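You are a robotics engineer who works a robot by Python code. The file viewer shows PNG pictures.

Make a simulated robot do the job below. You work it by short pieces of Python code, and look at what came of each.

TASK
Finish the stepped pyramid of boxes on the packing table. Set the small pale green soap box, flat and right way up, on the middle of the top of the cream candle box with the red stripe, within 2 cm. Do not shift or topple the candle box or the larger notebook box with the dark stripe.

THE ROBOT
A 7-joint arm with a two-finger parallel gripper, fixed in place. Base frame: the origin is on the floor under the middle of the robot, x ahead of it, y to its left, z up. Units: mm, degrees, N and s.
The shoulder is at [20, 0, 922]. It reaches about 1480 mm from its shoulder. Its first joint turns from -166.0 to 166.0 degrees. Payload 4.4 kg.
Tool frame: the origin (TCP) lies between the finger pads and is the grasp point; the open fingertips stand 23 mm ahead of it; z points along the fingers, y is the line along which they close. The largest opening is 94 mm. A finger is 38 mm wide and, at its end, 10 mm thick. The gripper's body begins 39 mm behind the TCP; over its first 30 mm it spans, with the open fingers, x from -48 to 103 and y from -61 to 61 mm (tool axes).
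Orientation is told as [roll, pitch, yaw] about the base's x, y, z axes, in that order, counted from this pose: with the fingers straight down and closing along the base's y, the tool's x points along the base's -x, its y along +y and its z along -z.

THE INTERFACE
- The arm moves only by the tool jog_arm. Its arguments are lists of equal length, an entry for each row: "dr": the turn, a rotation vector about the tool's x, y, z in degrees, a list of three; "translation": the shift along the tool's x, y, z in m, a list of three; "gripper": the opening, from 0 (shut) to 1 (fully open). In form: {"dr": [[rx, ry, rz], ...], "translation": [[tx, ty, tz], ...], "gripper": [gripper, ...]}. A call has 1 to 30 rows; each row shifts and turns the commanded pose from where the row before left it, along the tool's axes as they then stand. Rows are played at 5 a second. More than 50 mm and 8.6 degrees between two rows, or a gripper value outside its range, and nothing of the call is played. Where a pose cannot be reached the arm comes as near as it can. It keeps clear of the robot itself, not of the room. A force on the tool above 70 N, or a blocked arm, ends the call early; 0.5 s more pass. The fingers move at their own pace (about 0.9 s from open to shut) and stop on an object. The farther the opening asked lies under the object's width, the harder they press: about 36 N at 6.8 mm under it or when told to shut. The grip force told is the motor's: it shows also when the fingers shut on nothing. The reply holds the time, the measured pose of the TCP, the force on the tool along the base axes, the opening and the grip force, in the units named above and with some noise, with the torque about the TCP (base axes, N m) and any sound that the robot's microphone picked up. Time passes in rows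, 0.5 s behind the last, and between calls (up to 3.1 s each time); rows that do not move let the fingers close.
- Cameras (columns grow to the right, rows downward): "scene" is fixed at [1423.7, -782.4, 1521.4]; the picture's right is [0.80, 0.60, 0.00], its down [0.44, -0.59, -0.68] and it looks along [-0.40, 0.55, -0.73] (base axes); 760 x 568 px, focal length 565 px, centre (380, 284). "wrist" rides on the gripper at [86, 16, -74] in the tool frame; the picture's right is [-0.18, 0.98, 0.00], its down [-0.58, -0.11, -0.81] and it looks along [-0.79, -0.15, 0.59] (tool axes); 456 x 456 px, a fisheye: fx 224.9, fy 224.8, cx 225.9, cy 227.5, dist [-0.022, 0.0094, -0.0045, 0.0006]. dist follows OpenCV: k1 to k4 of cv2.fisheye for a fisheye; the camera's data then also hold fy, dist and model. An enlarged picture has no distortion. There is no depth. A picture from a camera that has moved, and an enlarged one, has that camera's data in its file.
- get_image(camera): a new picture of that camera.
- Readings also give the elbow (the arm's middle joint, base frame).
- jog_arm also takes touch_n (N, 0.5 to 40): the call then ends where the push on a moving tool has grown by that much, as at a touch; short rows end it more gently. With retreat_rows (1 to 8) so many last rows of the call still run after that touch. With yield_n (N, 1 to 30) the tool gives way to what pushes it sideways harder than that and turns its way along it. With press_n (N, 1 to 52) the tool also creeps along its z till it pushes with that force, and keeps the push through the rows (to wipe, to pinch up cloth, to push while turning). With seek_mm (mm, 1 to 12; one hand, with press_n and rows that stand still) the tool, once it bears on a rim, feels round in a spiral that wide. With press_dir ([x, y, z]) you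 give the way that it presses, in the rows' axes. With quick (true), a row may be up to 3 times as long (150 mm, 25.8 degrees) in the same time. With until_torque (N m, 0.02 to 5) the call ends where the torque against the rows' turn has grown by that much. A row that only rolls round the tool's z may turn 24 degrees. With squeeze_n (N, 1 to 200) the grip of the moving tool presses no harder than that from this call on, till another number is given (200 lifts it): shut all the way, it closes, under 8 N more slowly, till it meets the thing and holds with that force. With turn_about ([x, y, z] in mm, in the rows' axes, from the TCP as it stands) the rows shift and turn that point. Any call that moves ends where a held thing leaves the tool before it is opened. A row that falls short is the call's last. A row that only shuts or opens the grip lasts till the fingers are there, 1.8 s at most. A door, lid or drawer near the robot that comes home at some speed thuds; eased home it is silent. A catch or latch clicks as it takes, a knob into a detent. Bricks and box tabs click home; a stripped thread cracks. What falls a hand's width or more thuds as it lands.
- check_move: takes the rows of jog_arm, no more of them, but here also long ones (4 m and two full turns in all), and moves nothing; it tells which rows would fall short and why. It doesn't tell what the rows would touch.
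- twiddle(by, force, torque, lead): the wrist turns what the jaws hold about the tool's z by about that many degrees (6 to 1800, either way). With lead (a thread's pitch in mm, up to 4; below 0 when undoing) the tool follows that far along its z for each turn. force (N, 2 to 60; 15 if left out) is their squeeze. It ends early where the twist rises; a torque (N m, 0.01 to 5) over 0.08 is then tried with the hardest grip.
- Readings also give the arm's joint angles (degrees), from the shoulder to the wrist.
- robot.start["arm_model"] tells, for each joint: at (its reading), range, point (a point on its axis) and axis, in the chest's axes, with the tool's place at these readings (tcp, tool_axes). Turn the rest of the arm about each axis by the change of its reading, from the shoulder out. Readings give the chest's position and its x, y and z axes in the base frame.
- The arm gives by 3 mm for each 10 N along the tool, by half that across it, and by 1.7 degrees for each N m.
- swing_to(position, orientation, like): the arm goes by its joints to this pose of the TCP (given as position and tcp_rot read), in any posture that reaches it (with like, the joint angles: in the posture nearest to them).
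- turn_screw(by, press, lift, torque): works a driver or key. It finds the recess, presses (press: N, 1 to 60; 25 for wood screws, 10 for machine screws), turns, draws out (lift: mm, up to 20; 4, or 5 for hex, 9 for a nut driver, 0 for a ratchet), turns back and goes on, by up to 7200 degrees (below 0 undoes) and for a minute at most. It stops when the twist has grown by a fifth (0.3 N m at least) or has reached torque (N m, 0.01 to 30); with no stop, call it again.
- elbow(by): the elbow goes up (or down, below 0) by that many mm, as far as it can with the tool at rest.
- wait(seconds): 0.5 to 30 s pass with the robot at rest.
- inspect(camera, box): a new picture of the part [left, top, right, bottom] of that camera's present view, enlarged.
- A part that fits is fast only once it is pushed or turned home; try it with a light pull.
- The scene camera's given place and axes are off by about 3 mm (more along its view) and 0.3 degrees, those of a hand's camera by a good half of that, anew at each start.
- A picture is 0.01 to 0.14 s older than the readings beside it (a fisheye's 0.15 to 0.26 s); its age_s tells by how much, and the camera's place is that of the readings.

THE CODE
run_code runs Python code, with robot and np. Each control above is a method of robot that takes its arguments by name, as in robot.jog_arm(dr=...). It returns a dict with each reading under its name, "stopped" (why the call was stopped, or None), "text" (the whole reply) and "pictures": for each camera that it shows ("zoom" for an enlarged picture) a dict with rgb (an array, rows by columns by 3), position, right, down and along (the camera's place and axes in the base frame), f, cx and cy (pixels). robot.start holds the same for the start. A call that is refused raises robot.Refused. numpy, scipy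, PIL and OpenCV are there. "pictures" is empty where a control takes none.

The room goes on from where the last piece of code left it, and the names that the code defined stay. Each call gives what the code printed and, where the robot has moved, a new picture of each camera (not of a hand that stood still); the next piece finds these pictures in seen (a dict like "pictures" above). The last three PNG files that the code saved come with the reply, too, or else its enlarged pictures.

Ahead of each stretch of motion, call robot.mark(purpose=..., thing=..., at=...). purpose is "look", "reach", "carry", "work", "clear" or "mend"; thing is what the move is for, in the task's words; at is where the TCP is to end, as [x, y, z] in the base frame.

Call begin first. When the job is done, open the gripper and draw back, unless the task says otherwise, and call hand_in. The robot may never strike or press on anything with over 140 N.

Request:
begin()

```text
The code runs in /workdir/runs/start0.
t: 0.0
position: [769.1, -247.6, 1133.6]
tcp_rot: [0.0, 0.0, -0.1]
wrist_force: [-0.5, 0.2, -0.9]
ft_torque: [-0.04, 0.02, 0.02]
grip_width: 93.7
grasp_force: 0.0
joint angles: [18.2, 7.4, 13.9, 96.1, 0.0, 62.6, -18.2]
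elbow: [222.0, -67.7, 1554.9]
chest position: [-0.4, 0.3, 923.3]
chest axes: [[1.0, -0.0002, 0.0], [0.0002, 1.0, 0.0], [0.0, 0.0, 1.0]]
at 0 s; pictures: scene, wrist
```

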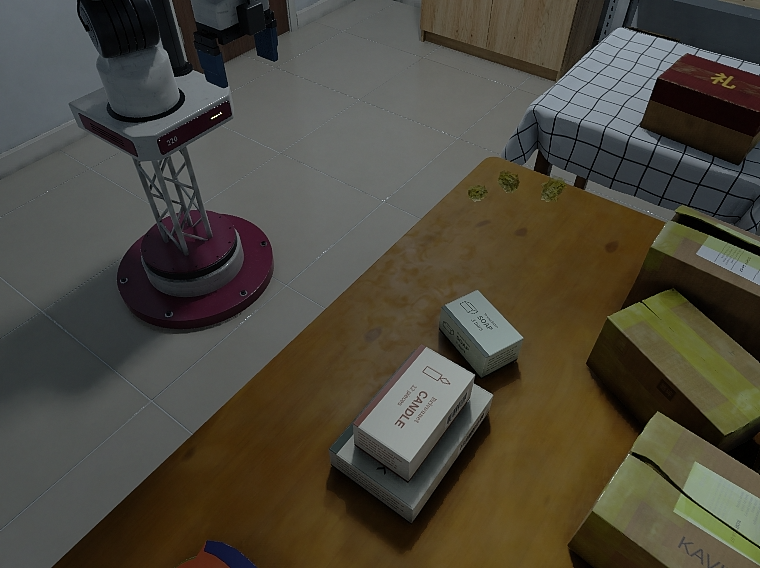

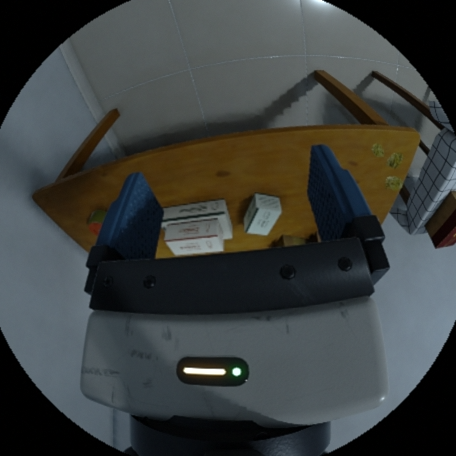

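```python
from PIL import Image
print({k:v for k,v in robot.start.items() if k not in('pictures',)})
for c,p in robot.start['pictures'].items():
    print(c,{k:v for k,v in p.items() if k!='rgb'})
z1=robot.inspect(camera='scene',box=[420,275,540,390])
z2=robot.inspect(camera='scene',box=[315,335,505,530])
z3=robot.inspect(camera='wrist',box=[150,160,300,290])
for z in (z1,z2,z3):
    p=z['pictures']['zoom'];print({k:v for k,v in p.items() if k!='rgb'},p['rgb'].shape)
```

```text
{'stopped': None, 'text': 't: 0.0\nposition: [769.1, -247.6, 1133.6]\ntcp_rot: [0.0, 0.0, -0.1]\nwrist_force: [-0.5, 0.2, -0.9]\nft_torque: [-0.04, 0.02, 0.02]\ngrip_width: 93.7\ngrasp_force: 0.0\njoint angles: [18.2, 7.4, 13.9, 96.1, 0.0, 62.6, -18.2]\nelbow: [222.0, -67.7, 1554.9]\nchest position: [-0.4, 0.3, 923.3]\nchest axes: [[1.0, -0.0002, 0.0], [0.0002, 1.0, 0.0], [0.0, 0.0, 1.0]]', 't': 0.0, 'position': [769.1, -247.6, 1133.6], 'tcp_rot': [0.0, 0.0, -0.1], 'wrist_force': [-0.5, 0.2, -0.9], 'ft_torque': [-0.04, 0.02, 0.02], 'grip_width': 93.7, 'grasp_force': 0.0, 'joint angles': [18.2, 7.4, 13.9, 96.1, 0.0, 62.6, -18.2], 'elbow': [222.0, -67.7, 1554.9], 'chest position': [-0.4, 0.3, 923.3], 'chest axes': [[1.0, -0.0002, 0.0], [0.0002, 1.0, 0.0], [0.0, 0.0, 1.0]], 'arm_model': {'at': [18.23, 7.45, 13.9, 96.09, 0.0, 62.56, -18.23], 'range': [[-164.0, 164.0], [-84.0, 118.0], [-26.0, 95.0], [2.0, 147.0], [-164.0, 164.0], [-115.0, 115.0], [-172.0, 172.0]], 'point': [[20.0, 0.0, -221.9], [20.0, 0.0, 0.0], [61.6, -13.7, 335.1], [221.8, -66.5, 632.1], [411.5, -129.0, 583.6], [769.2, -246.8, 388.1], [769.2, -246.8, 318.1]], 'axis': [[0.0, 0.0, -1.0], [0.3129, 0.9498, 0.0], [0.3129, 0.9498, 0.0], [0.3129, 0.9498, 0.0], [0.843, -0.2777, -0.4607], [0.3129, 0.9498, 0.0], [0.0, 0.0, -1.0]], 'slides':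 [False, False, False, False, False, False, False], 'tcp': [769.2, -246.8, 211.1], 'tool_axes': [[-1.0, 0.0001, 0.0], [0.0001, 1.0, 0.0], [0.0, 0.0, -1.0]]}}
scene {'position': array([1423.7, -782.4, 1521.4]), 'right': array([0.8036, 0.5952, 0.    ]), 'down': array([ 0.4365, -0.5893, -0.6798]), 'along': array([-0.4047,  0.5463, -0.7334]), 'f': 565.1, 'cx': 380.0, 'cy': 284.0, 'age_s': 0.024}
wrist {'position': array([ 682.9, -230.7, 1209.2]), 'right': array([1.843e-01, 9.828e-01, 4.000e-04]), 'down': array([ 0.5816, -0.1094,  0.8061]), 'along': array([ 0.7923, -0.1483, -0.5918]), 'f': 224.9, 'cx': 225.9, 'cy': 227.5, 'fy': 224.8, 'dist': array([-0.022 ,  0.0094, -0.0045,  0.0006]), 'model': 'fisheye', 'age_s': 0.218}
{'position': array([1423.7, -782.4, 1521.4]), 'right': array([0.8036, 0.5952, 0.    ]), 'down': array([ 0.4365, -0.5893, -0.6798]), 'along': array([-0.4047,  0.5463, -0.7334]), 'f': 2791.0, 'cx': -113.9, 'cy': 44.5, 'age_s': 0.024} (568, 760, 3)
{'position': array([1423.7, -782.4, 1521.4]), 'right': array([0.8036, 0.5952, 0.    ]), 'down': array([ 0.4365, -0.5893, -0.6798]), 'along': array([-0.4047,  0.5463, -0.7334]), 'f': 1646.0, 'cx': 292.6, 'cy': -148.6, 'age_s': 0.024} (568, 760, 3)
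{'position': array([ 682.9, -230.7, 1209.2]), 'right': array([1.843e-01, 9.828e-01, 4.000e-04]), 'down': array([ 0.5816, -0.1094,  0.8061]), 'along': array([ 0.7923, -0.1483, -0.5918]), 'f': 634.5, 'cx': 230.8, 'cy': 235.8, 'age_s': 0.218} (456, 456, 3)
at 0 s; pictures: 002_zoom.png, 003_zoom.png, 004_zoom.png
```

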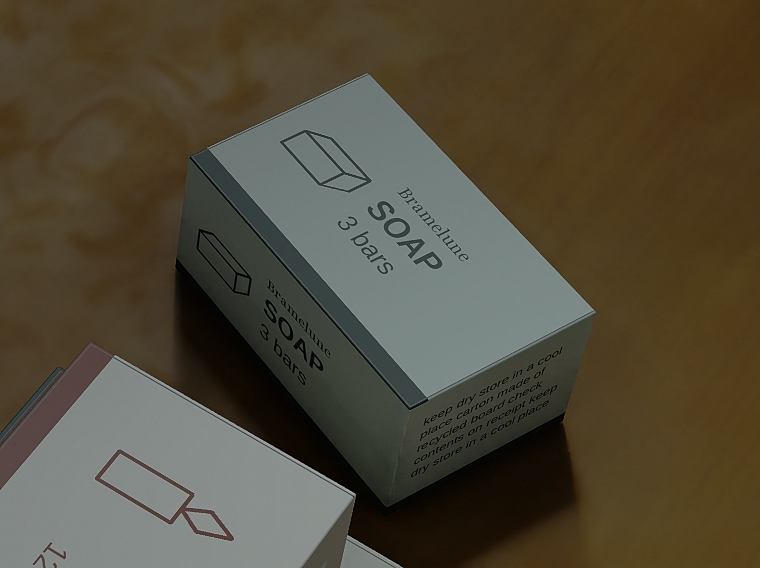

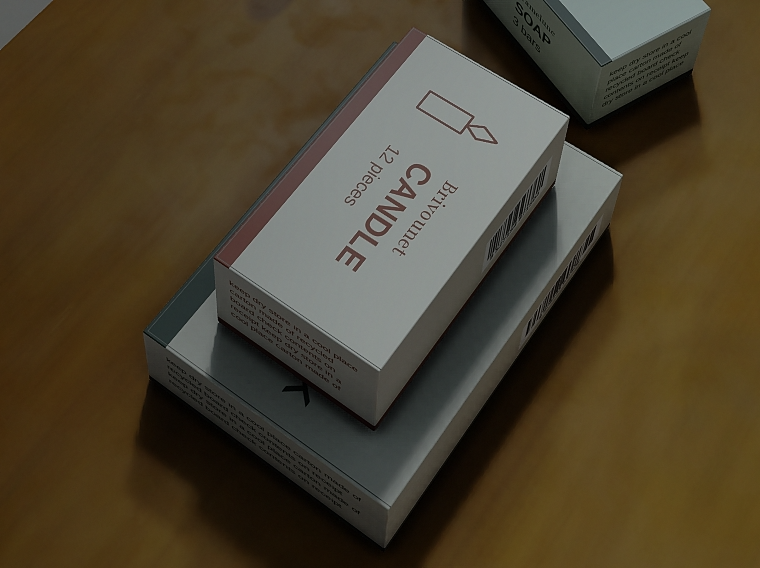

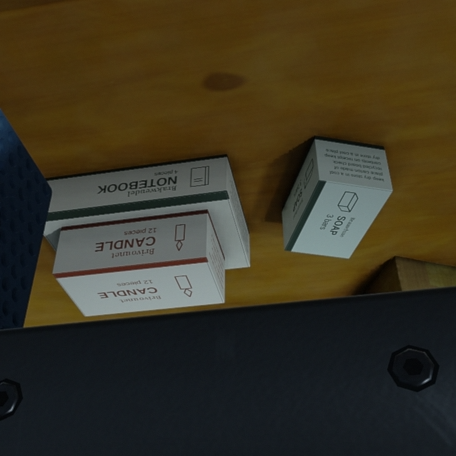

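```python
z4=robot.inspect(camera='wrist',box=[228,180,298,250])
z5=robot.inspect(camera='wrist',box=[155,185,240,270])
for i,z in enumerate((z4,z5)):
    p=z['pictures']['zoom'];print({k:v for k,v in p.items() if k!='rgb'},p['rgb'].shape)
    im=np.clip((p['rgb']/255.)**0.7*255*1.2,0,255).astype(np.uint8)
    Image.fromarray(im).resize((912,912),Image.LANCZOS).save(f'w{i}.png')
```

```text
{'position': array([ 682.9, -230.7, 1209.2]), 'right': array([1.843e-01, 9.828e-01, 4.000e-04]), 'down': array([ 0.5816, -0.1094,  0.8061]), 'along': array([ 0.7923, -0.1483, -0.5918]), 'f': 1387.1, 'cx': -13.3, 'cy': 310.4, 'age_s': 0.218} (456, 456, 3)
{'position': array([ 682.9, -230.7, 1209.2]), 'right': array([1.843e-01, 9.828e-01, 4.000e-04]), 'down': array([ 0.5816, -0.1094,  0.8061]), 'along': array([ 0.7923, -0.1483, -0.5918]), 'f': 1148.4, 'cx': 381.4, 'cy': 227.8, 'age_s': 0.218} (456, 456, 3)
at 0 s; pictures: w0.png, w1.png
```

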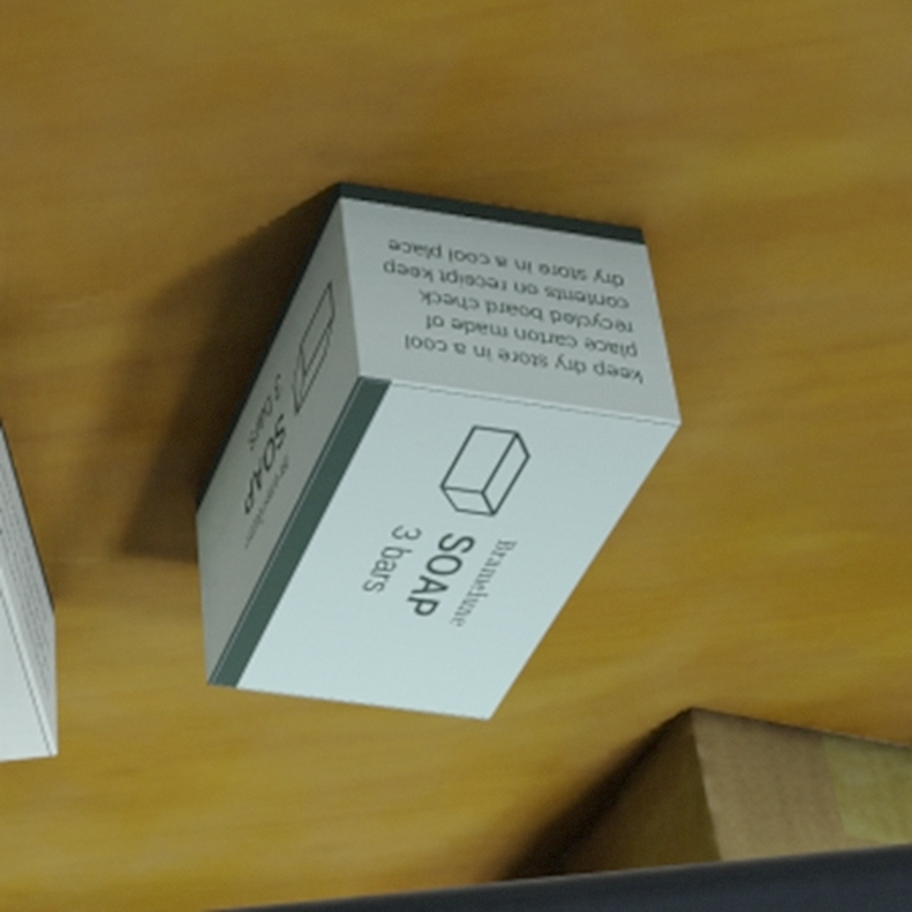

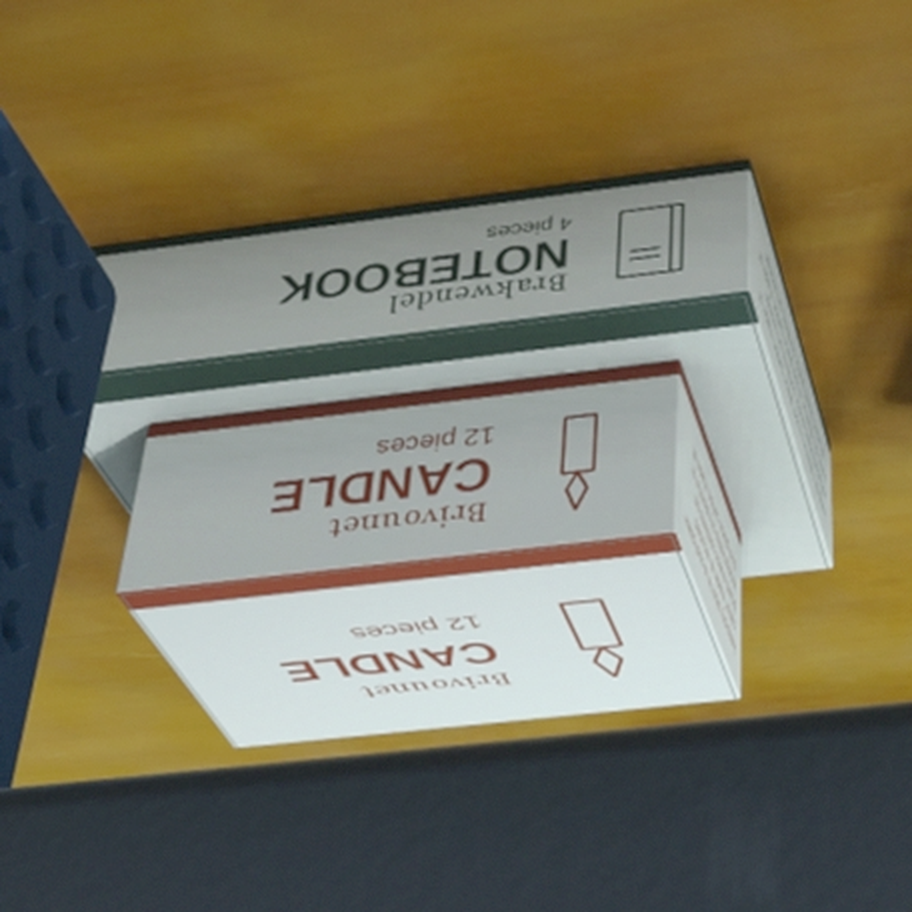

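```python
def ray(p,uv,s=1):
    u,v=(np.array(uv,float)+.5)/s-.5
    d=np.array(p['along'])+np.array(p['right'])*(u-p['cx'])/p['f']+np.array(p['down'])*(v-p['cy'])/p['f']
    return np.array(p['position'],float),d/np.linalg.norm(d)
def tri(*rs):
    A=sum(np.eye(3)-np.outer(d,d) for o,d in rs);b=sum((np.eye(3)-np.outer(d,d))@o for o,d in rs)
    x=np.linalg.solve(A,b);return x,[np.linalg.norm(np.cross(x-o,d)) for o,d in rs]
def onz(r,z):
    o,d=r;return o+d*(z-o[2])/d[2]
Z=lambda z:z['pictures']['zoom']
np.set_printoptions(precision=1,suppress=True)
S={};C={}
for n,a,b in [('A',(191,157),(358,376)),('B',(369,73),(681,424)),('C',(596,312),(490,719)),('D',(410,409),(207,684)),('Ab',(175,266),(340,181)),('Db',(388,513),(196,508))]:
    S[n],e=tri(ray(Z(z1),a),ray(Z(z4),b,2));print('soap',n,S[n],np.array(e))
for n,a,b in [('1',(413,27),(676,532)),('2',(570,116),(741,698)),('3',(380,371),(235,747)),('4',(214,259),(117,594)),('4b',(218,321),(149,424)),('2b',(555,186),(742,535)),('N2',(622,175),(833,567))]:
    C[n],e=tri(ray(Z(z2),a),ray(Z(z5),b,2));print('candle',n,C[n],np.array(e))
for D,k in((S,'ABCD'),(C,'1234')):
    print('centre',np.mean([D[i] for i in k],0))
    for i in range(4):
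        d=D[k[(i+1)%4]]-D[k[i]];print(k[i],np.linalg.norm(d),np.degrees(np.arctan2(d[1],d[0])))
```

```text
soap A [1143.9 -232.6  810. ] [0.4 0.4]
soap B [1172.9 -163.6  810.1] [0.6 0.6]
soap C [1282.7 -209.7  809.6] [1. 1.]
soap D [1253.6 -278.7  809.9] [0.8 0.8]
soap Ab [1143.3 -232.3  751. ] [1. 1.]
soap Db [1254.4 -278.8  752.8] [0.7 0.7]
candle 1 [1178.5 -348.6  860.1] [1.4 1.4]
candle 2 [1267.9 -348.1  860.3] [1.2 1.2]
candle 3 [1268.  -508.   860.5] [1.4 1.4]
candle 4 [1179.  -508.5  860.6] [1.5 1.5]
candle 4b [1178.6 -508.6  801.5] [1.4 1.4]
candle 2b [1268.9 -348.9  800.1] [1.9 1.9]
candle N2 [1292.7 -323.4  799.9] [1.6 1.6]
centre [1213.3 -221.2  809.9]
A 74.75653627922847 67.23200967818799
B 119.08757709343399 -22.759678886533603
C 74.91841926235264 -112.85242627012418
D 118.97601170558688 157.16274812840834
centre [1223.3 -428.3  860.4]
1 89.37426859002746 0.2975297590435935
2 159.86976637115905 -89.95096044558126
3 88.99953173737251 -179.66057316463608
4 159.93430961962918 90.18338457498301
at 0 s; pictures: none, as the robot has not moved
```

```python
from scipy.spatial.transform import Rotation as Ro, Slerp
R0=np.diag([-1.,1,-1])
def Rof(rpy): return Ro.from_euler('xyz',rpy,degrees=True).as_matrix()@R0
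def rows(p,R,poses):
    T=[];D=[]
    for q,Q in poses:
        T.append((R.T@(np.array(q)-p)/1000).tolist());D.append(Ro.from_matrix(R.T@Q).as_rotvec(degrees=True).tolist())
        p,R=np.array(q,float),Q
    return D,T
cp=np.array(robot.start['position']);cR=Rof(robot.start['tcp_rot'])
way=[((1213.3,-221.2,870),-22.8),((1213.3,-221.2,785),-22.8),((1213.3,-221.2,925),-22.8),((1218,-320,935),-56),((1223.3,-428.3,925),-90),((1223.3,-428.3,894),-90),((1223.3,-428.3,960),-90),((1190,-415,1000),-90)]
D,T=rows(cp,cR,[(p,Rof([0,0,y])) for p,y in way])
print(robot.check_move(dr=D,translation=T,gripper=[1]*len(D))['text'])
sc=robot.start['pictures']['scene']
for uv in [(587,365),(568,545),(625,305)]: print(onz(ray(sc,uv),751))
print(tri(ray(sc,(608,317)),ray(Z(z4),(692,708),2)), onz(ray(Z(z4),(692,708),2),751))
```

```text
every row is in reach
[1379.4 -152.   751. ]
[1471.  -435.1  751. ]
[1383.    12.2  751. ]
(array([1360.8, -125.2,  794.7]), [np.float64(37.91758174489471), np.float64(37.91758174489448)]) [1377.  -147.7  751. ]
at 0 s; pictures: scene, wrist
```

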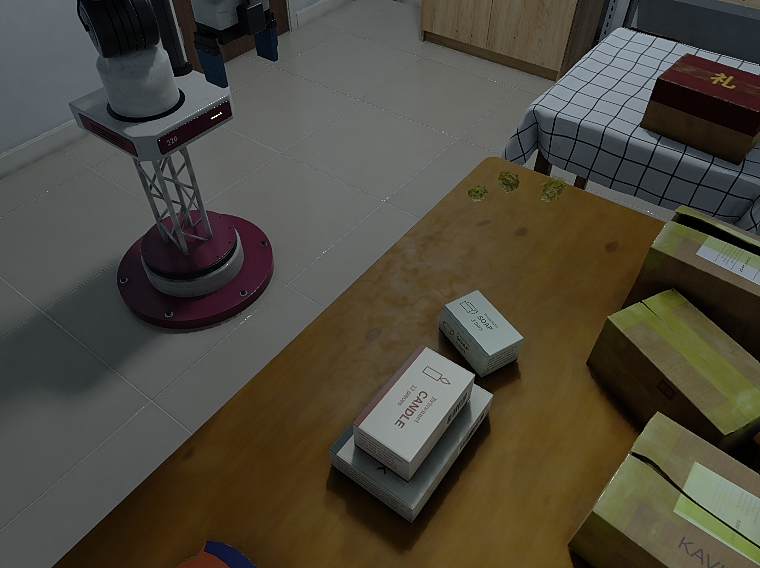

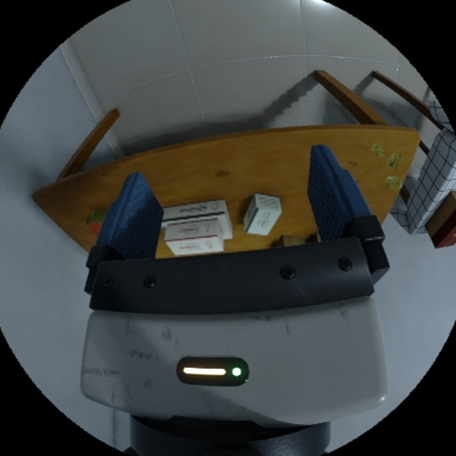

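```python
from math import comb
def bez(P,n,ease=True):
    P=np.array(P,float);k=len(P)-1
    t=np.linspace(0,1,600)
    c=sum(comb(k,i)*np.outer(t**i*(1-t)**(k-i),P[i]) for i in range(k+1))
    L=np.r_[0,np.cumsum(np.linalg.norm(np.diff(c,axis=0),axis=1))]
    u=np.arange(1,n+1)/n
    s=(1-np.cos(np.pi*u))/2 if ease else u
    return np.stack([np.interp(s*L[-1],L,c[:,j]) for j in range(3)],1),s
def go(poses,g,**kw):
    global cp,cR
    D,T=rows(cp,cR,poses)
    g=[g]*len(D) if np.isscalar(g) else list(g)
    r=robot.jog_arm(dr=D,translation=T,gripper=g,**kw)
    if r['stopped']: cp,cR=np.array(r['position']),Rof(r['tcp_rot'])
    else: cp,cR=np.array(poses[-1][0],float),poses[-1][1]
    print(r['text']);return r
pre=np.array([1213.3,-221.2,865])
pts,s=bez([cp,[1050,-231,1070],[1213.3,-221.2,990],pre],20)
poses=[(p,Rof([0,0,-0.1-22.7*min(1,k/0.9)])) for p,k in zip(pts,s)]
D,T=rows(cp,cR,poses);print(np.linalg.norm(T,axis=1).max(),robot.check_move(dr=D,translation=T,gripper=[1]*len(D))['text'])
robot.mark(purpose='reach',thing='pale green soap box',at=pre.tolist())
r=go(poses,1)
```

```text
0.04328647738882832 every row is in reach
t: 4.3
position: [1213.7, -218.0, 866.0]
tcp_rot: [0.0, 0.4, -22.6]
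wrist_force: [0.7, 0.3, 0.8]
ft_torque: [0.0, -0.01, -0.02]
grip_width: 93.7
grasp_force: 0.1
joint angles: [10.4, 57.3, 6.9, 45.4, 0.0, 70.6, 12.3]
elbow: [620.9, -110.4, 1207.8]
joints allow a turn about the tool's z of: [160.0, -180.0]
chest position: [-0.4, 0.3, 923.3]
chest axes: [[1.0, 0.0, 0.0], [0.0, 1.0, 0.0], [0.0, 0.0, 1.0]]
at 4 s; pictures: scene, wrist
```

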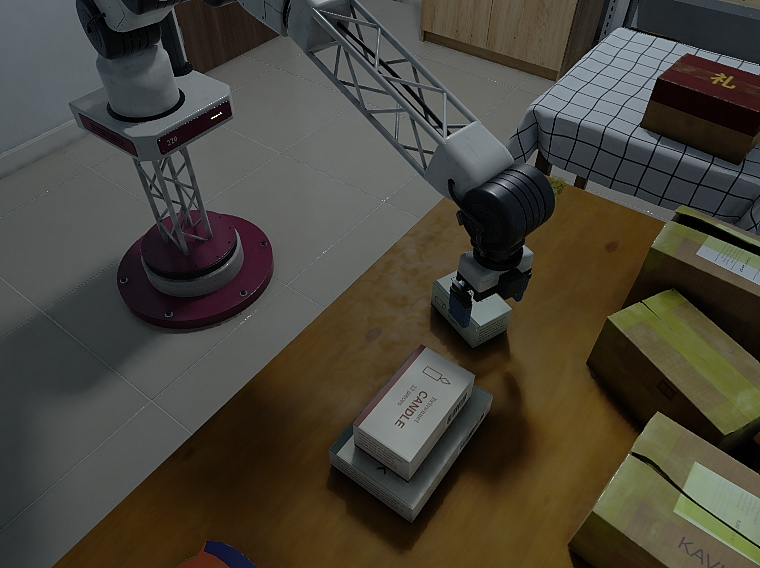

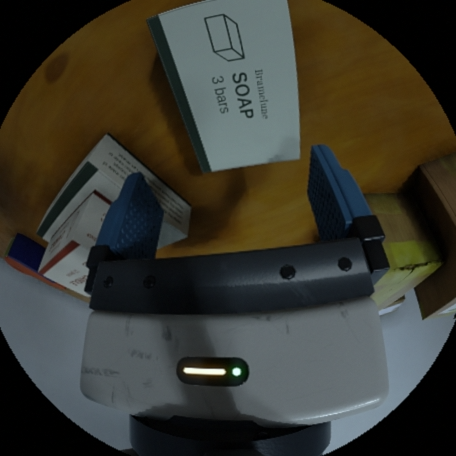

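```python
y1=robot.inspect(camera='scene',box=[415,250,540,365])
y2=robot.inspect(camera='scene',box=[315,335,505,530])
w=robot.get_image(camera='wrist');print(w['text'])
W=w['pictures']['wrist'];print({k:v for k,v in W.items() if k!='rgb'})
im=np.clip((W['rgb']/255.)**0.7*255*1.2,0,255).astype(np.uint8)
Image.fromarray(im[0:200,125:325]).resize((1000,1000),Image.LANCZOS).save('w.png')
for n,y in(('y1',y1),('y2',y2)):
    Image.fromarray(np.clip((Z(y)['rgb']/255.)**0.7*255*1.2,0,255).astype(np.uint8)).save(n+'.png')
```

```text
taken
{'position': array([1140.2, -170.4,  941.5]), 'right': array([ 0.5,  0.8, -0. ]), 'down': array([ 0.5, -0.3,  0.8]), 'along': array([ 0.7, -0.4, -0.6]), 'f': 224.9, 'cx': 225.9, 'cy': 227.5, 'fy': 224.8, 'dist': array([-0.,  0., -0.,  0.]), 'model': 'fisheye', 'age_s': 0.218}
at 4 s; pictures: w.png, y1.png, y2.png
```

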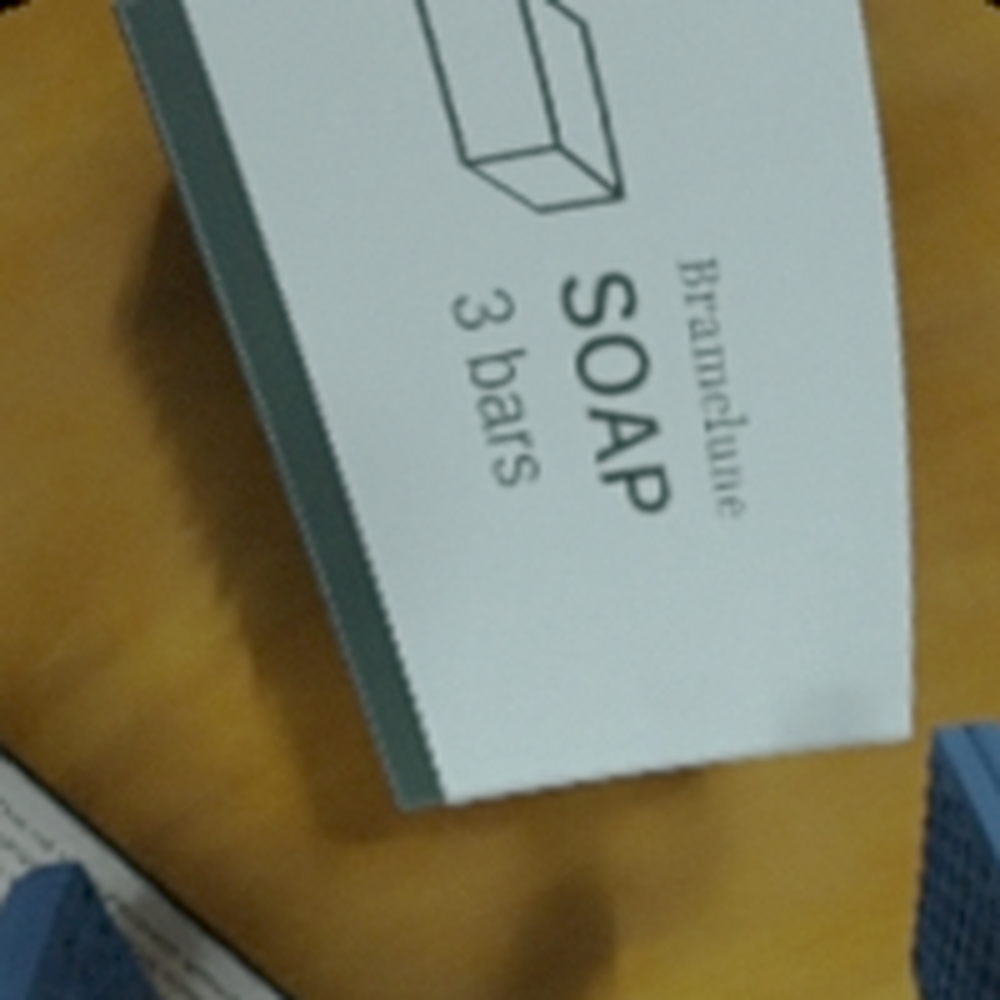

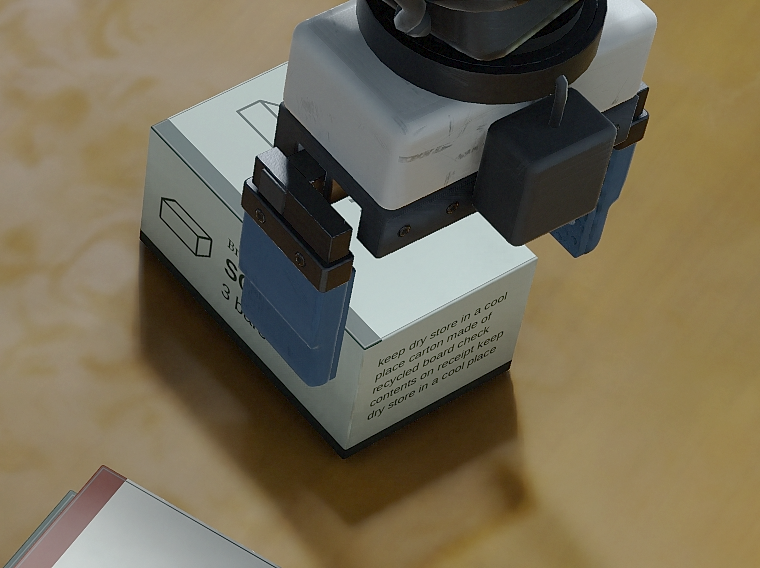

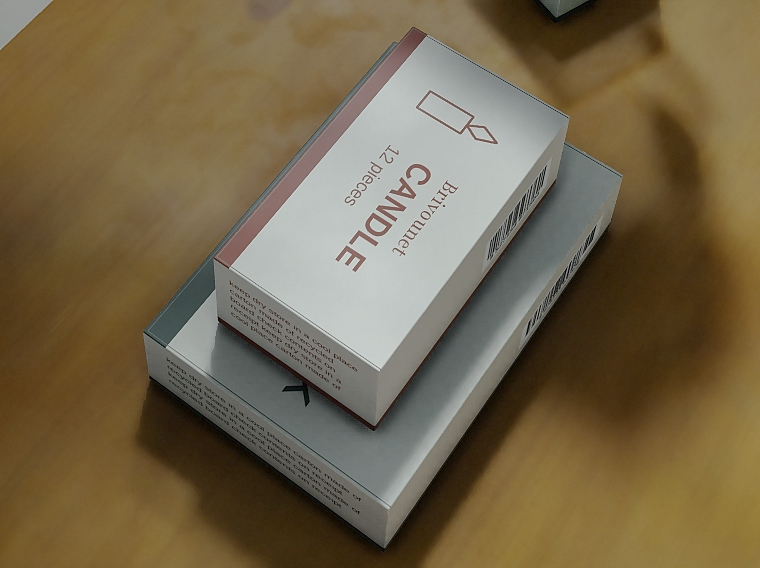

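```python
import cv2
def fray(p,uv):
    K=np.array([[p['f'],0,p['cx']],[0,p['fy'],p['cy']],[0,0,1.]])
    x,y=cv2.fisheye.undistortPoints(np.array([[uv]],float),K,np.array(p['dist'],float))[0,0]
    d=p['along']+x*p['right']+y*p['down'];return np.array(p['position']),d/np.linalg.norm(d)
wuv=lambda u,v:((u+.5)/5-.5+125,(v+.5)/5-.5)
for n,uv in [('A',(151,127)),('D',(363,349)),('C',(537,257))]: print(n,onz(ray(Z(y1),uv),810))
for n,uv in [('D',(400,811)),('C',(911,737)),('edgeAD',(115,10)),('edgeBC',(862,10))]: print(n,onz(fray(W,wuv(*uv)),810))
print(tri(ray(Z(y1),(363,349)),fray(W,wuv(400,811))),tri(ray(Z(y1),(537,257)),fray(W,wuv(911,737))))
y3=robot.inspect(camera='scene',box=[415,250,540,365])
w2=robot.get_image(camera='wrist');W2=w2['pictures']['wrist'];print(W2['position'],seen['wrist']['position'],r['pictures'].keys())
Image.fromarray(np.hstack([W['rgb'],W2['rgb']])).save('w.png')
Image.fromarray(np.clip((Z(y3)['rgb']/255.)**0.7*255*1.2,0,255).astype(np.uint8)).save('y3.png')
```

```text
A [1091.  -183.7  810. ]
D [1201.7 -226.9  810. ]
C [1228.8 -157.1  810. ]
D [1213.5 -237.1  810. ]
C [1239.7 -167.7  810. ]
edgeAD [1104.  -195.1  810. ]
edgeBC [1146.5 -131.8  810. ]
(array([1206.3, -233.1,  819.7]), [np.float64(1.9843203331222232), np.float64(1.9843203331221027)]) (array([1231.6, -167.6,  821.3]), [np.float64(0.4999113301098092), np.float64(0.49991133010971645)])
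[1140.2 -170.4  941.5] [1140.2 -170.4  941.4] dict_keys([])
at 4 s; pictures: w.png, y3.png
```

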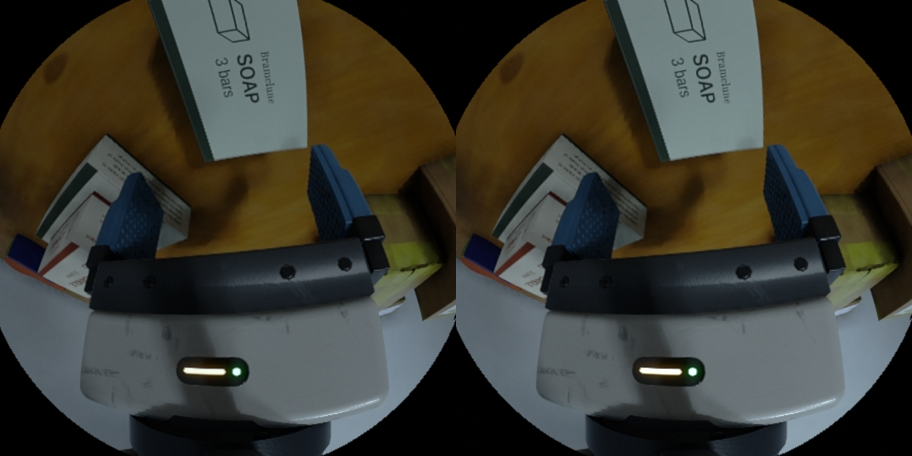

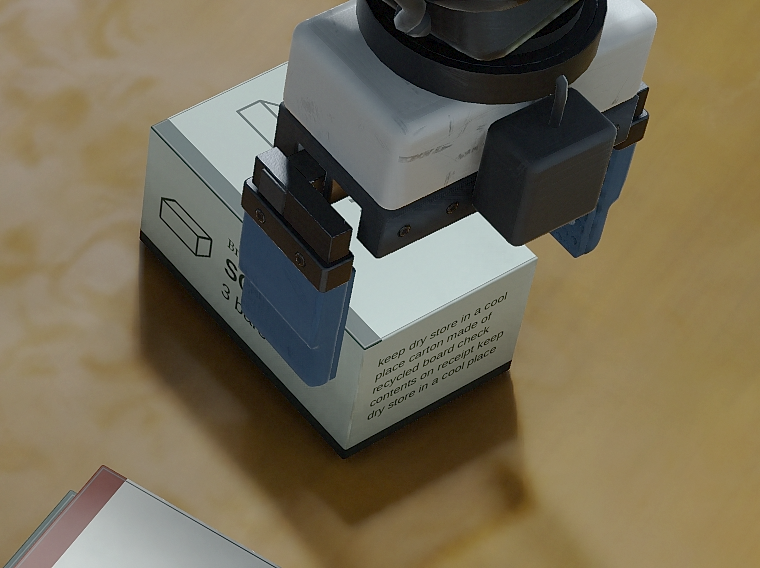

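```python
print(robot.wait(seconds=1)['text'])
y3=robot.inspect(camera='scene',box=[405,230,530,345])
w2=robot.get_image(camera='wrist');W2=w2['pictures']['wrist']
Image.fromarray(np.clip((W2['rgb']/255.)**0.7*255*1.2,0,255).astype(np.uint8)[0:200,125:325]).resize((1000,1000),Image.LANCZOS).save('w.png')
Image.fromarray(np.clip((Z(y3)['rgb']/255.)**0.7*255*1.2,0,255).astype(np.uint8)).save('y3.png')
```

```text
t: 5.5
position: [1213.7, -218.0, 866.1]
tcp_rot: [0.0, 0.3, -22.6]
wrist_force: [0.4, 0.3, 0.2]
mean force: [0.08, -0.24, -0.19]
ft_torque: [0.01, -0.01, -0.03]
grip_width: 93.7
grasp_force: 0.1
joint angles: [10.4, 57.3, 6.9, 45.4, 0.0, 70.5, 12.3]
elbow: [620.9, -110.4, 1207.8]
chest position: [-0.4, 0.3, 923.3]
chest axes: [[1.0, 0.0, 0.0], [0.0, 1.0, 0.0], [0.0, 0.0, 1.0]]
at 5 s; pictures: scene, wrist, w.png, y3.png
```

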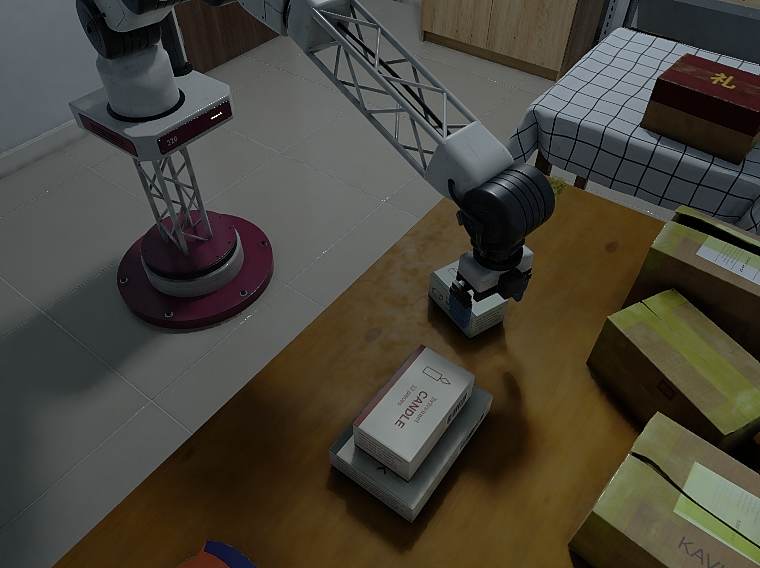

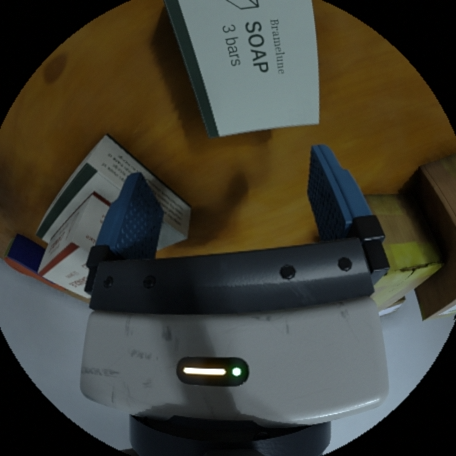

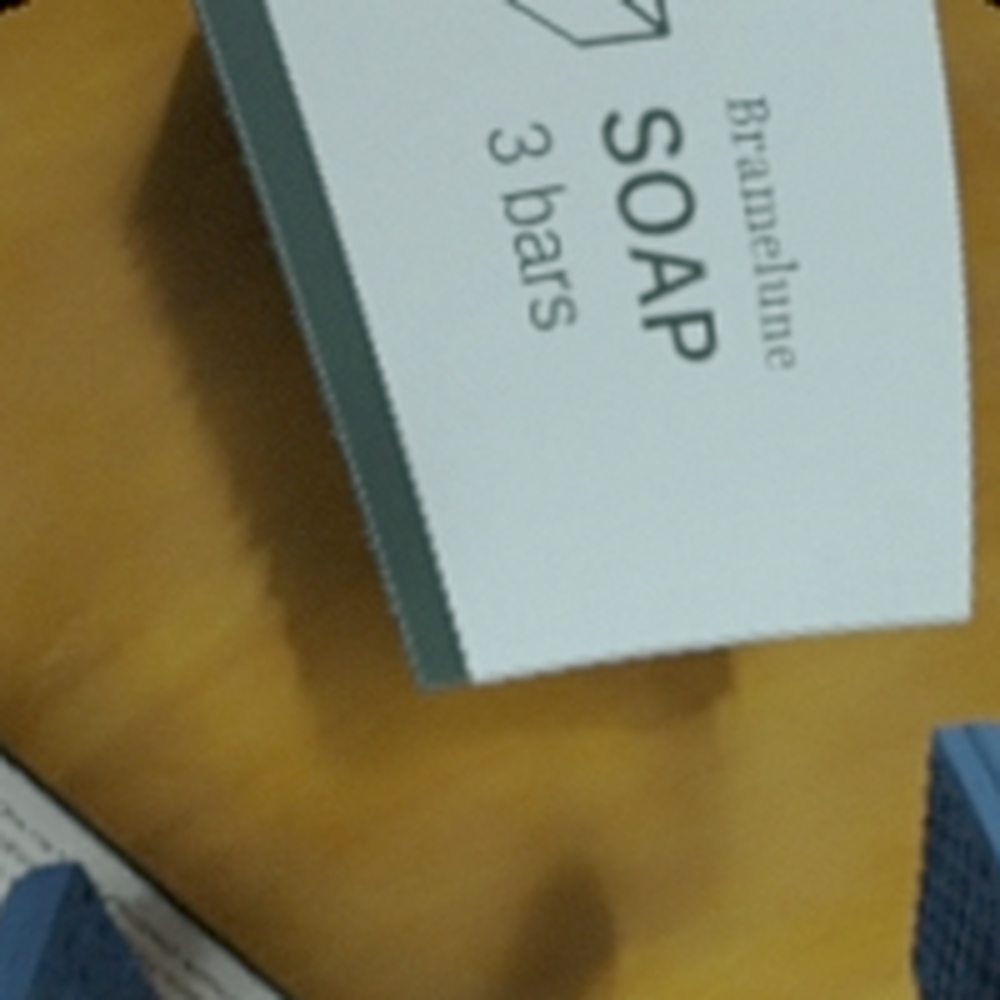

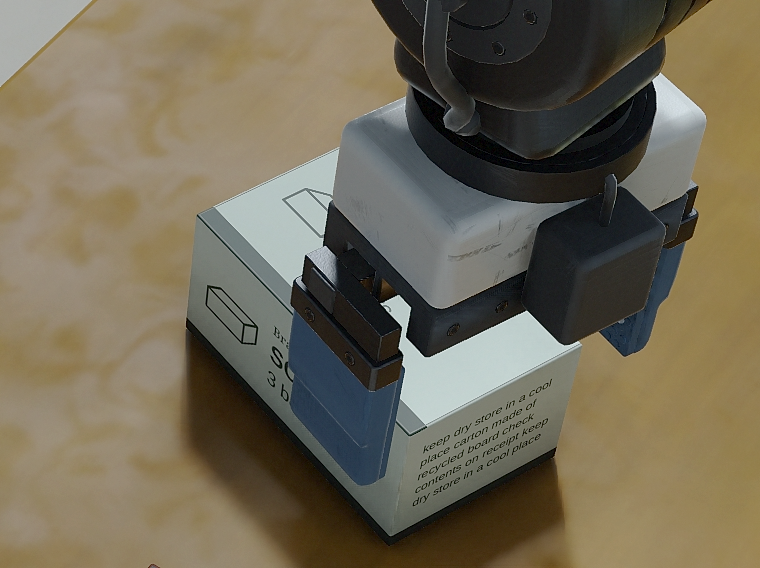

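```python
a={n:onz(ray(Z(y3),uv),810) for n,uv in [('A',(197,215)),('D',(409,436)),('C',(581,344))]}
b={n:onz(fray(W2,wuv(*uv)),810) for n,uv in [('D',(420,690)),('C',(970,620)),('eAD',(196,10)),('eBC',(937,10))]}
print(a,b)
ang=lambda d:np.degrees(np.arctan2(d[1],d[0]))
print(ang(a['D']-a['A']),ang(a['C']-a['D'])-90,ang(b['D']-b['eAD']),ang(b['C']-b['eBC']),ang(b['C']-b['D'])-90,np.linalg.norm(b['C']-b['D']))
print(tri(ray(Z(y3),(409,436)),fray(W2,wuv(420,690))),tri(ray(Z(y3),(581,344)),fray(W2,wuv(970,620))))
u=np.array([np.cos(np.radians(-21)),np.sin(np.radians(-21)),0])
print((a['A']+a['C'])/2,(b['D']+b['C'])/2-59.5*u)
```

```text
{'A': array([1087.1, -180. ,  810. ]), 'D': array([1198.3, -223.2,  810. ]), 'C': array([1224.8, -153.5,  810. ])} {'D': array([1198.4, -222.6,  810. ]), 'C': array([1225.3, -153.3,  810. ]), 'eAD': array([1110.3, -189. ,  810. ]), 'eBC': array([1149.2, -123.9,  810. ])}
-21.22969591512728 -20.821496493054084 -20.904705853398735 -21.11855689474987 -21.179281497968773 74.31839171334687
(array([1198.4, -222.8,  809.7]), [np.float64(0.2068802299108219), np.float64(0.20688022991044697)]) (array([1225. , -153.5,  810.2]), [np.float64(0.19010317424409967), np.float64(0.19010317424384277)])
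[1156.  -166.7  810. ] [1156.3 -166.6  810. ]
at 5 s; pictures: none, as the robot has not moved
```

```python
cp=np.array([1213.7,-218.0,866.1]);cR=Rof([0,0.3,-22.6])
tg=np.array([1156.2,-166.7,843])
pts,s=bez([cp,[1162,-172,866],tg],6)
robot.mark(purpose='reach',thing='pale green soap box',at=[1156.2,-166.7,786])
r=go([(p,Rof([0,0.3*(1-k),-22.6+1.5*k])) for p,k in zip(pts,s)],1)
y4=robot.inspect(camera='scene',box=[405,230,530,345])
```

```text
t: 7.2
position: [1156.0, -166.4, 842.5]
tcp_rot: [0.0, -0.1, -21.2]
wrist_force: [0.4, -0.4, 0.9]
ft_torque: [-0.03, -0.01, -0.01]
grip_width: 93.7
grasp_force: 0.0
joint angles: [8.3, 48.7, 12.2, 56.9, -0.1, 62.1, 12.9]
elbow: [588.9, -81.1, 1268.2]
joints allow a turn about the tool's z of: [160.0, -180.0]
chest position: [-0.4, 0.3, 923.3]
chest axes: [[1.0, 0.0, 0.0], [0.0, 1.0, 0.0], [0.0, 0.0, 1.0]]
at 7 s; pictures: scene, wrist, 022_zoom.png
```

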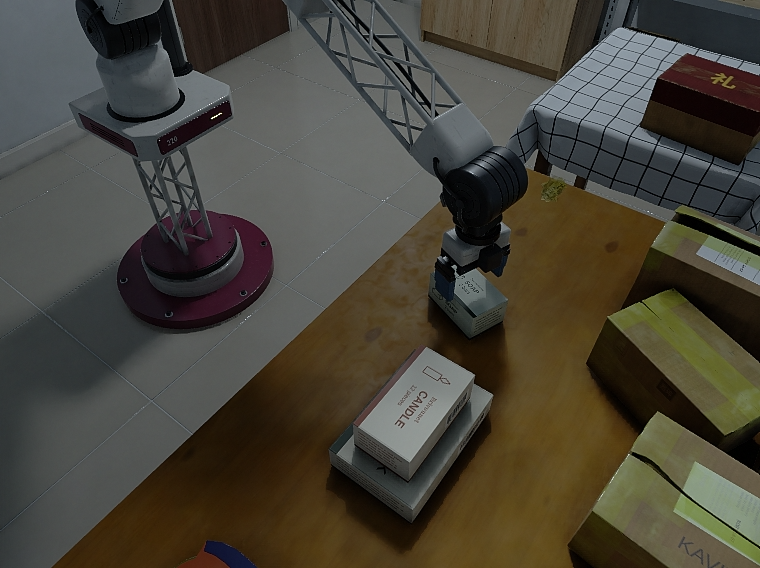

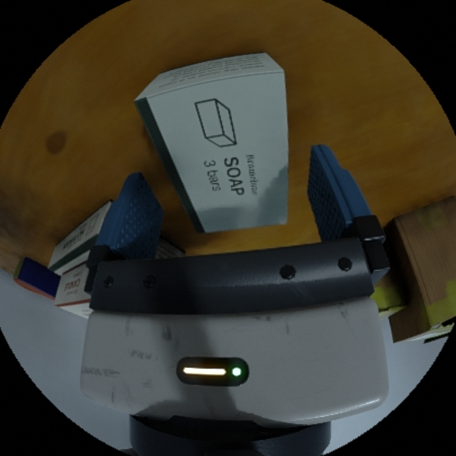

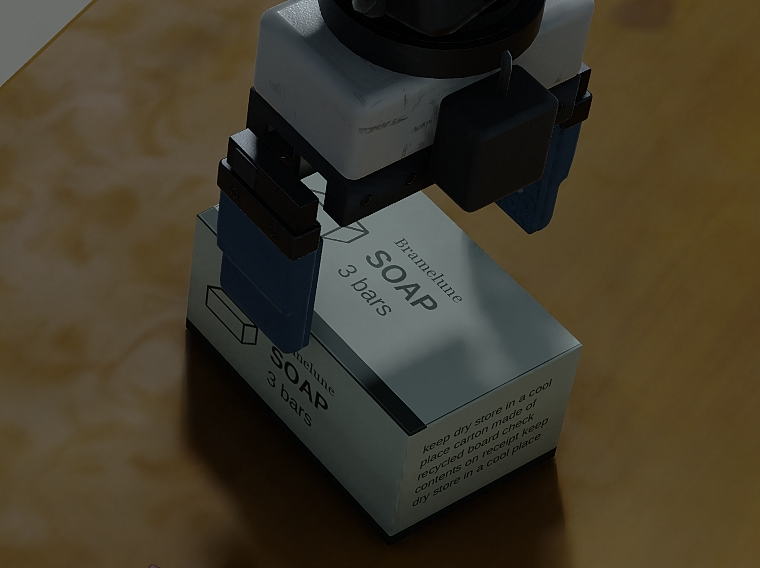

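```python
W3=seen['wrist']
q=np.array([onz(fray(W3,uv),810) for uv in [(135,100),(284,70),(287,223),(197,233)]]);print(q,q.mean(0))
assert np.linalg.norm(q.mean(0)[:2]-tg[:2])<4
g=np.array([1156.2,-166.7,786])
pts,s=bez([cp,g],6)
robot.mark(purpose='reach',thing='pale green soap box',at=g.tolist())
r=go([(p,cR) for p in pts]+[(g,cR)]*2,[1]*7+[0],squeeze_n=22)
```

```text
[[1088.4 -178.8  810. ]
 [1115.2 -109.3  810. ]
 [1227.1 -151.9  810. ]
 [1200.2 -222.4  810. ]] [1157.7 -165.6  810. ]
t: 9.7
position: [1157.2, -169.0, 784.9]
tcp_rot: [0.0, -0.1, -21.3]
wrist_force: [0.4, 0.2, 0.0]
mean force: [-0.07, -0.03, 0.22]
ft_torque: [0.01, 0.1, -0.03]
grip_width: 74.0
grasp_force: 14.4
joint angles: [8.4, 50.9, 13.4, 56.4, -0.1, 59.2, 12.8]
elbow: [605.2, -90.2, 1235.4]
joints allow a turn about the tool's z of: [160.0, -180.0]
chest position: [-0.4, 0.3, 923.3]
chest axes: [[1.0, 0.0, 0.0], [0.0, 1.0, 0.0], [0.0, 0.0, 1.0]]
at 10 s; pictures: scene, wrist
```

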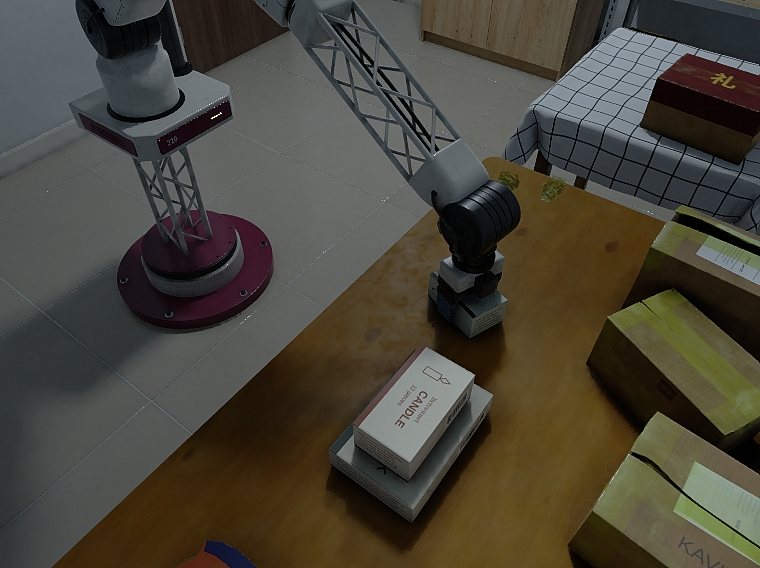

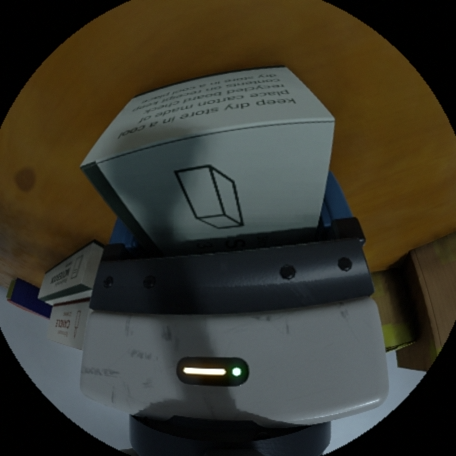

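```python
Wg=seen['wrist']
cp=np.array(r['position']);cR=Rof(r['tcp_rot'])
over=np.array([1223.3,-428.3,910])
pts,s=bez([cp,[1157,-169,945],[1165,-200,965],[1223.3,-428.3,965],over],18)
yaw=lambda k:-21.3-68.8*(lambda t:t*t*(3-2*t)*.5+t*.5)(np.clip((k-0.05)/0.93,0,1))
poses=[(cp.copy(),cR)]+[(p,Rof([0,-0.1,yaw(k)])) for p,k in zip(pts,s)]
for p,R in poses:
    c=np.array([p+R@np.array([i*59.5,j*37.5,33.5]) for i in(-1,1) for j in(-1,1)]);print(p,round(c[:,1].min()),round(c[:,2].min()))
    if c[:,1].min()<-310: assert c[:,2].min()>874
D,T=rows(cp,cR,poses);ck=robot.check_move(dr=D,translation=T,gripper=[0]*len(D))['text'];print(np.linalg.norm(T,axis=1).max(),np.linalg.norm(D,axis=1).max(),ck)
assert 'every row is in reach' in ck
robot.mark(purpose='carry',thing='pale green soap box',at=[1223.3,-428.3,894])
r=go(poses,0)
y5=robot.inspect(camera='scene',box=[315,335,505,530])
Image.fromarray(np.clip((Z(y5)['rgb']/255.)**0.7*255*1.2,0,255).astype(np.uint8)).save('y5.png')
```

```text
[1157.2 -169.   784.9] -226 751
[1157.2 -169.   787.9] -226 754
[1157.2 -169.1  796.8] -226 763
[1157.3 -169.4  811.4] -226 778
[1157.5 -170.5  831.1] -229 798
[1158.3 -173.5  855.3] -234 822
[1160.1 -180.6  882.5] -244 849
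[1163.9 -195.7  909.4] -262 876
[1170.2 -220.6  930.3] -290 897
[1178.1 -251.4  942.8] -322 909
[1186.5 -284.1  948.8] -354 915
[1194.7 -316.3  950.4] -385 917
[1202.4 -346.5  948.8] -413 915
[1209.3 -373.6  944.7] -438 911
[1215.1 -396.4  938.5] -459 905
[1219.6 -413.8  930.4] -475 897
[1222.3 -424.5  921. ] -484 887
[1223.2 -428.   913. ] -488 879
[1223.3 -428.3  910. ] -488 876
0.03428926332757156 7.996913535005259 every row is in reach
t: 14.0
position: [1222.2, -429.2, 911.0]
tcp_rot: [0.1, -0.1, -89.8]
wrist_force: [-0.3, 0.0, -2.9]
ft_torque: [0.01, 0.04, -0.03]
grip_width: 73.6
grasp_force: 21.1
joint angles: [19.6, 69.7, -0.2, 27.3, -0.1, 83.1, 70.2]
elbow: [631.1, -216.7, 1112.3]
joints allow a turn about the tool's z of: [100.0, -240.0]
chest position: [-0.4, 0.3, 923.3]
chest axes: [[1.0, -0.0001, 0.0], [0.0001, 1.0, 0.0], [0.0, 0.0, 1.0]]
at 14 s; pictures: scene, wrist, y5.png
```

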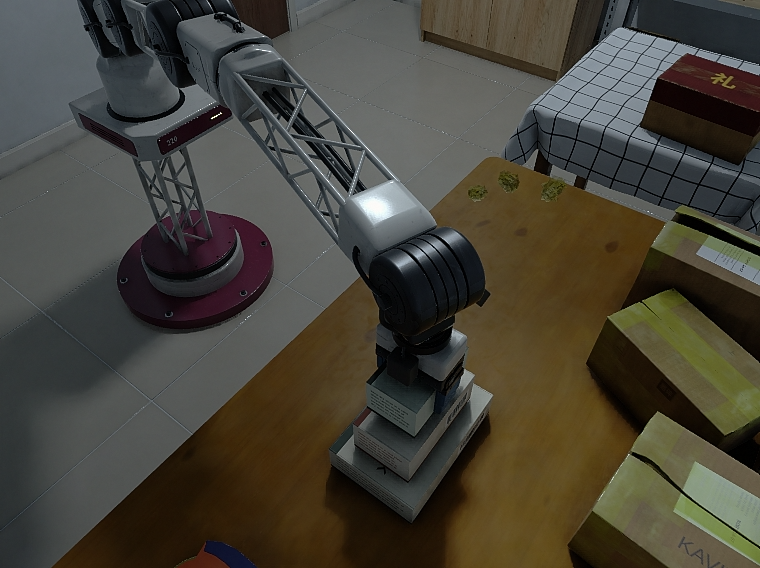

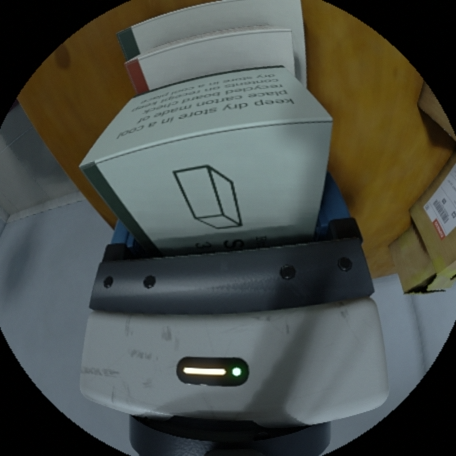

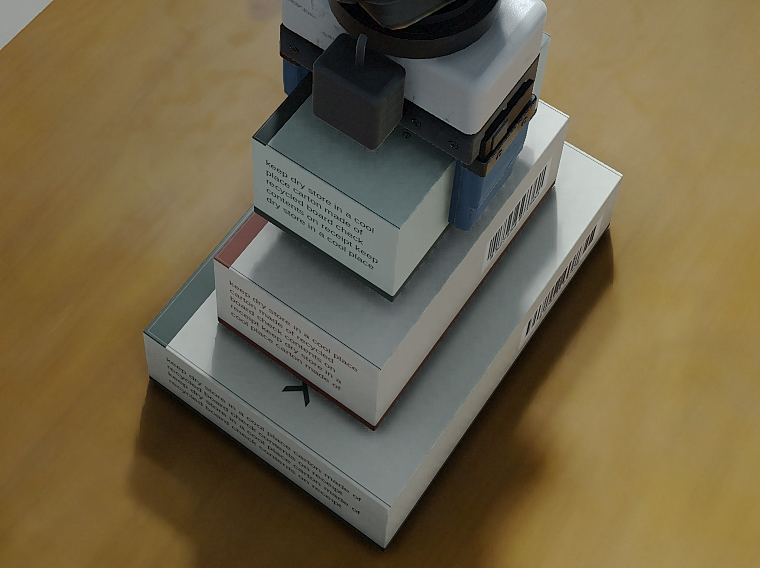

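```python
d=onz(ray(Z(y5),(252,136)),936);c=onz(ray(Z(y5),(399,229)),936)
ctr=(d+c)/2+[0,59.5,0];print(d,c,ctr,onz(ray(Z(y5),(391,302)),877.5))
cc=(onz(ray(Z(y5),(214,259)),860.4)+onz(ray(Z(y5),(570,116)),860.4))/2;print(cc)
off=(cc-ctr)[:2];print(off);assert np.linalg.norm(off)<6
cp=np.array(r['position']);cR=Rof(r['tcp_rot'])
poses=[(cp+np.r_[off*min(1,dz/8),-dz],cR) for dz in [4,8,11,13,14.5,16,17,18,19,20,21,22]]
robot.mark(purpose='carry',thing='pale green soap box',at=[cp[0]+off[0],cp[1]+off[1],894])
r=go(poses,0,touch_n=3.5)
y6=robot.inspect(camera='scene',box=[315,335,505,530])
Image.fromarray(np.clip((Z(y6)['rgb']/255.)**0.7*255*1.2,0,255).astype(np.uint8)).save('y6.png')
```

```text
[1183.6 -486.8  936. ] [1257.4 -486.5  936. ] [1220.5 -427.1  936. ] [1257.6 -487.9  877.5]
[1222.8 -429.6  860.4]
[ 2.3 -2.5]
t: 16.4
position: [1224.8, -429.6, 894.3]
tcp_rot: [0.0, -0.1, -89.8]
wrist_force: [-0.1, 0.0, -2.2]
ft_torque: [0.02, 0.04, 0.01]
grip_width: 73.6
grasp_force: 21.1
joint angles: [19.6, 70.7, -0.2, 26.7, -0.1, 82.8, 70.2]
elbow: [633.8, -218.7, 1101.8]
joints allow a turn about the tool's z of: [100.0, -240.0]
chest position: [-0.4, 0.3, 923.3]
chest axes: [[1.0, 0.0, 0.0], [0.0, 1.0, 0.0], [0.0, 0.0, 1.0]]
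stopped in row 10: the force on the tool changed by as much as was asked; the commanded pose now lies on the row's line, as far along as the tool got
at 16 s; pictures: scene, wrist, y6.png
```

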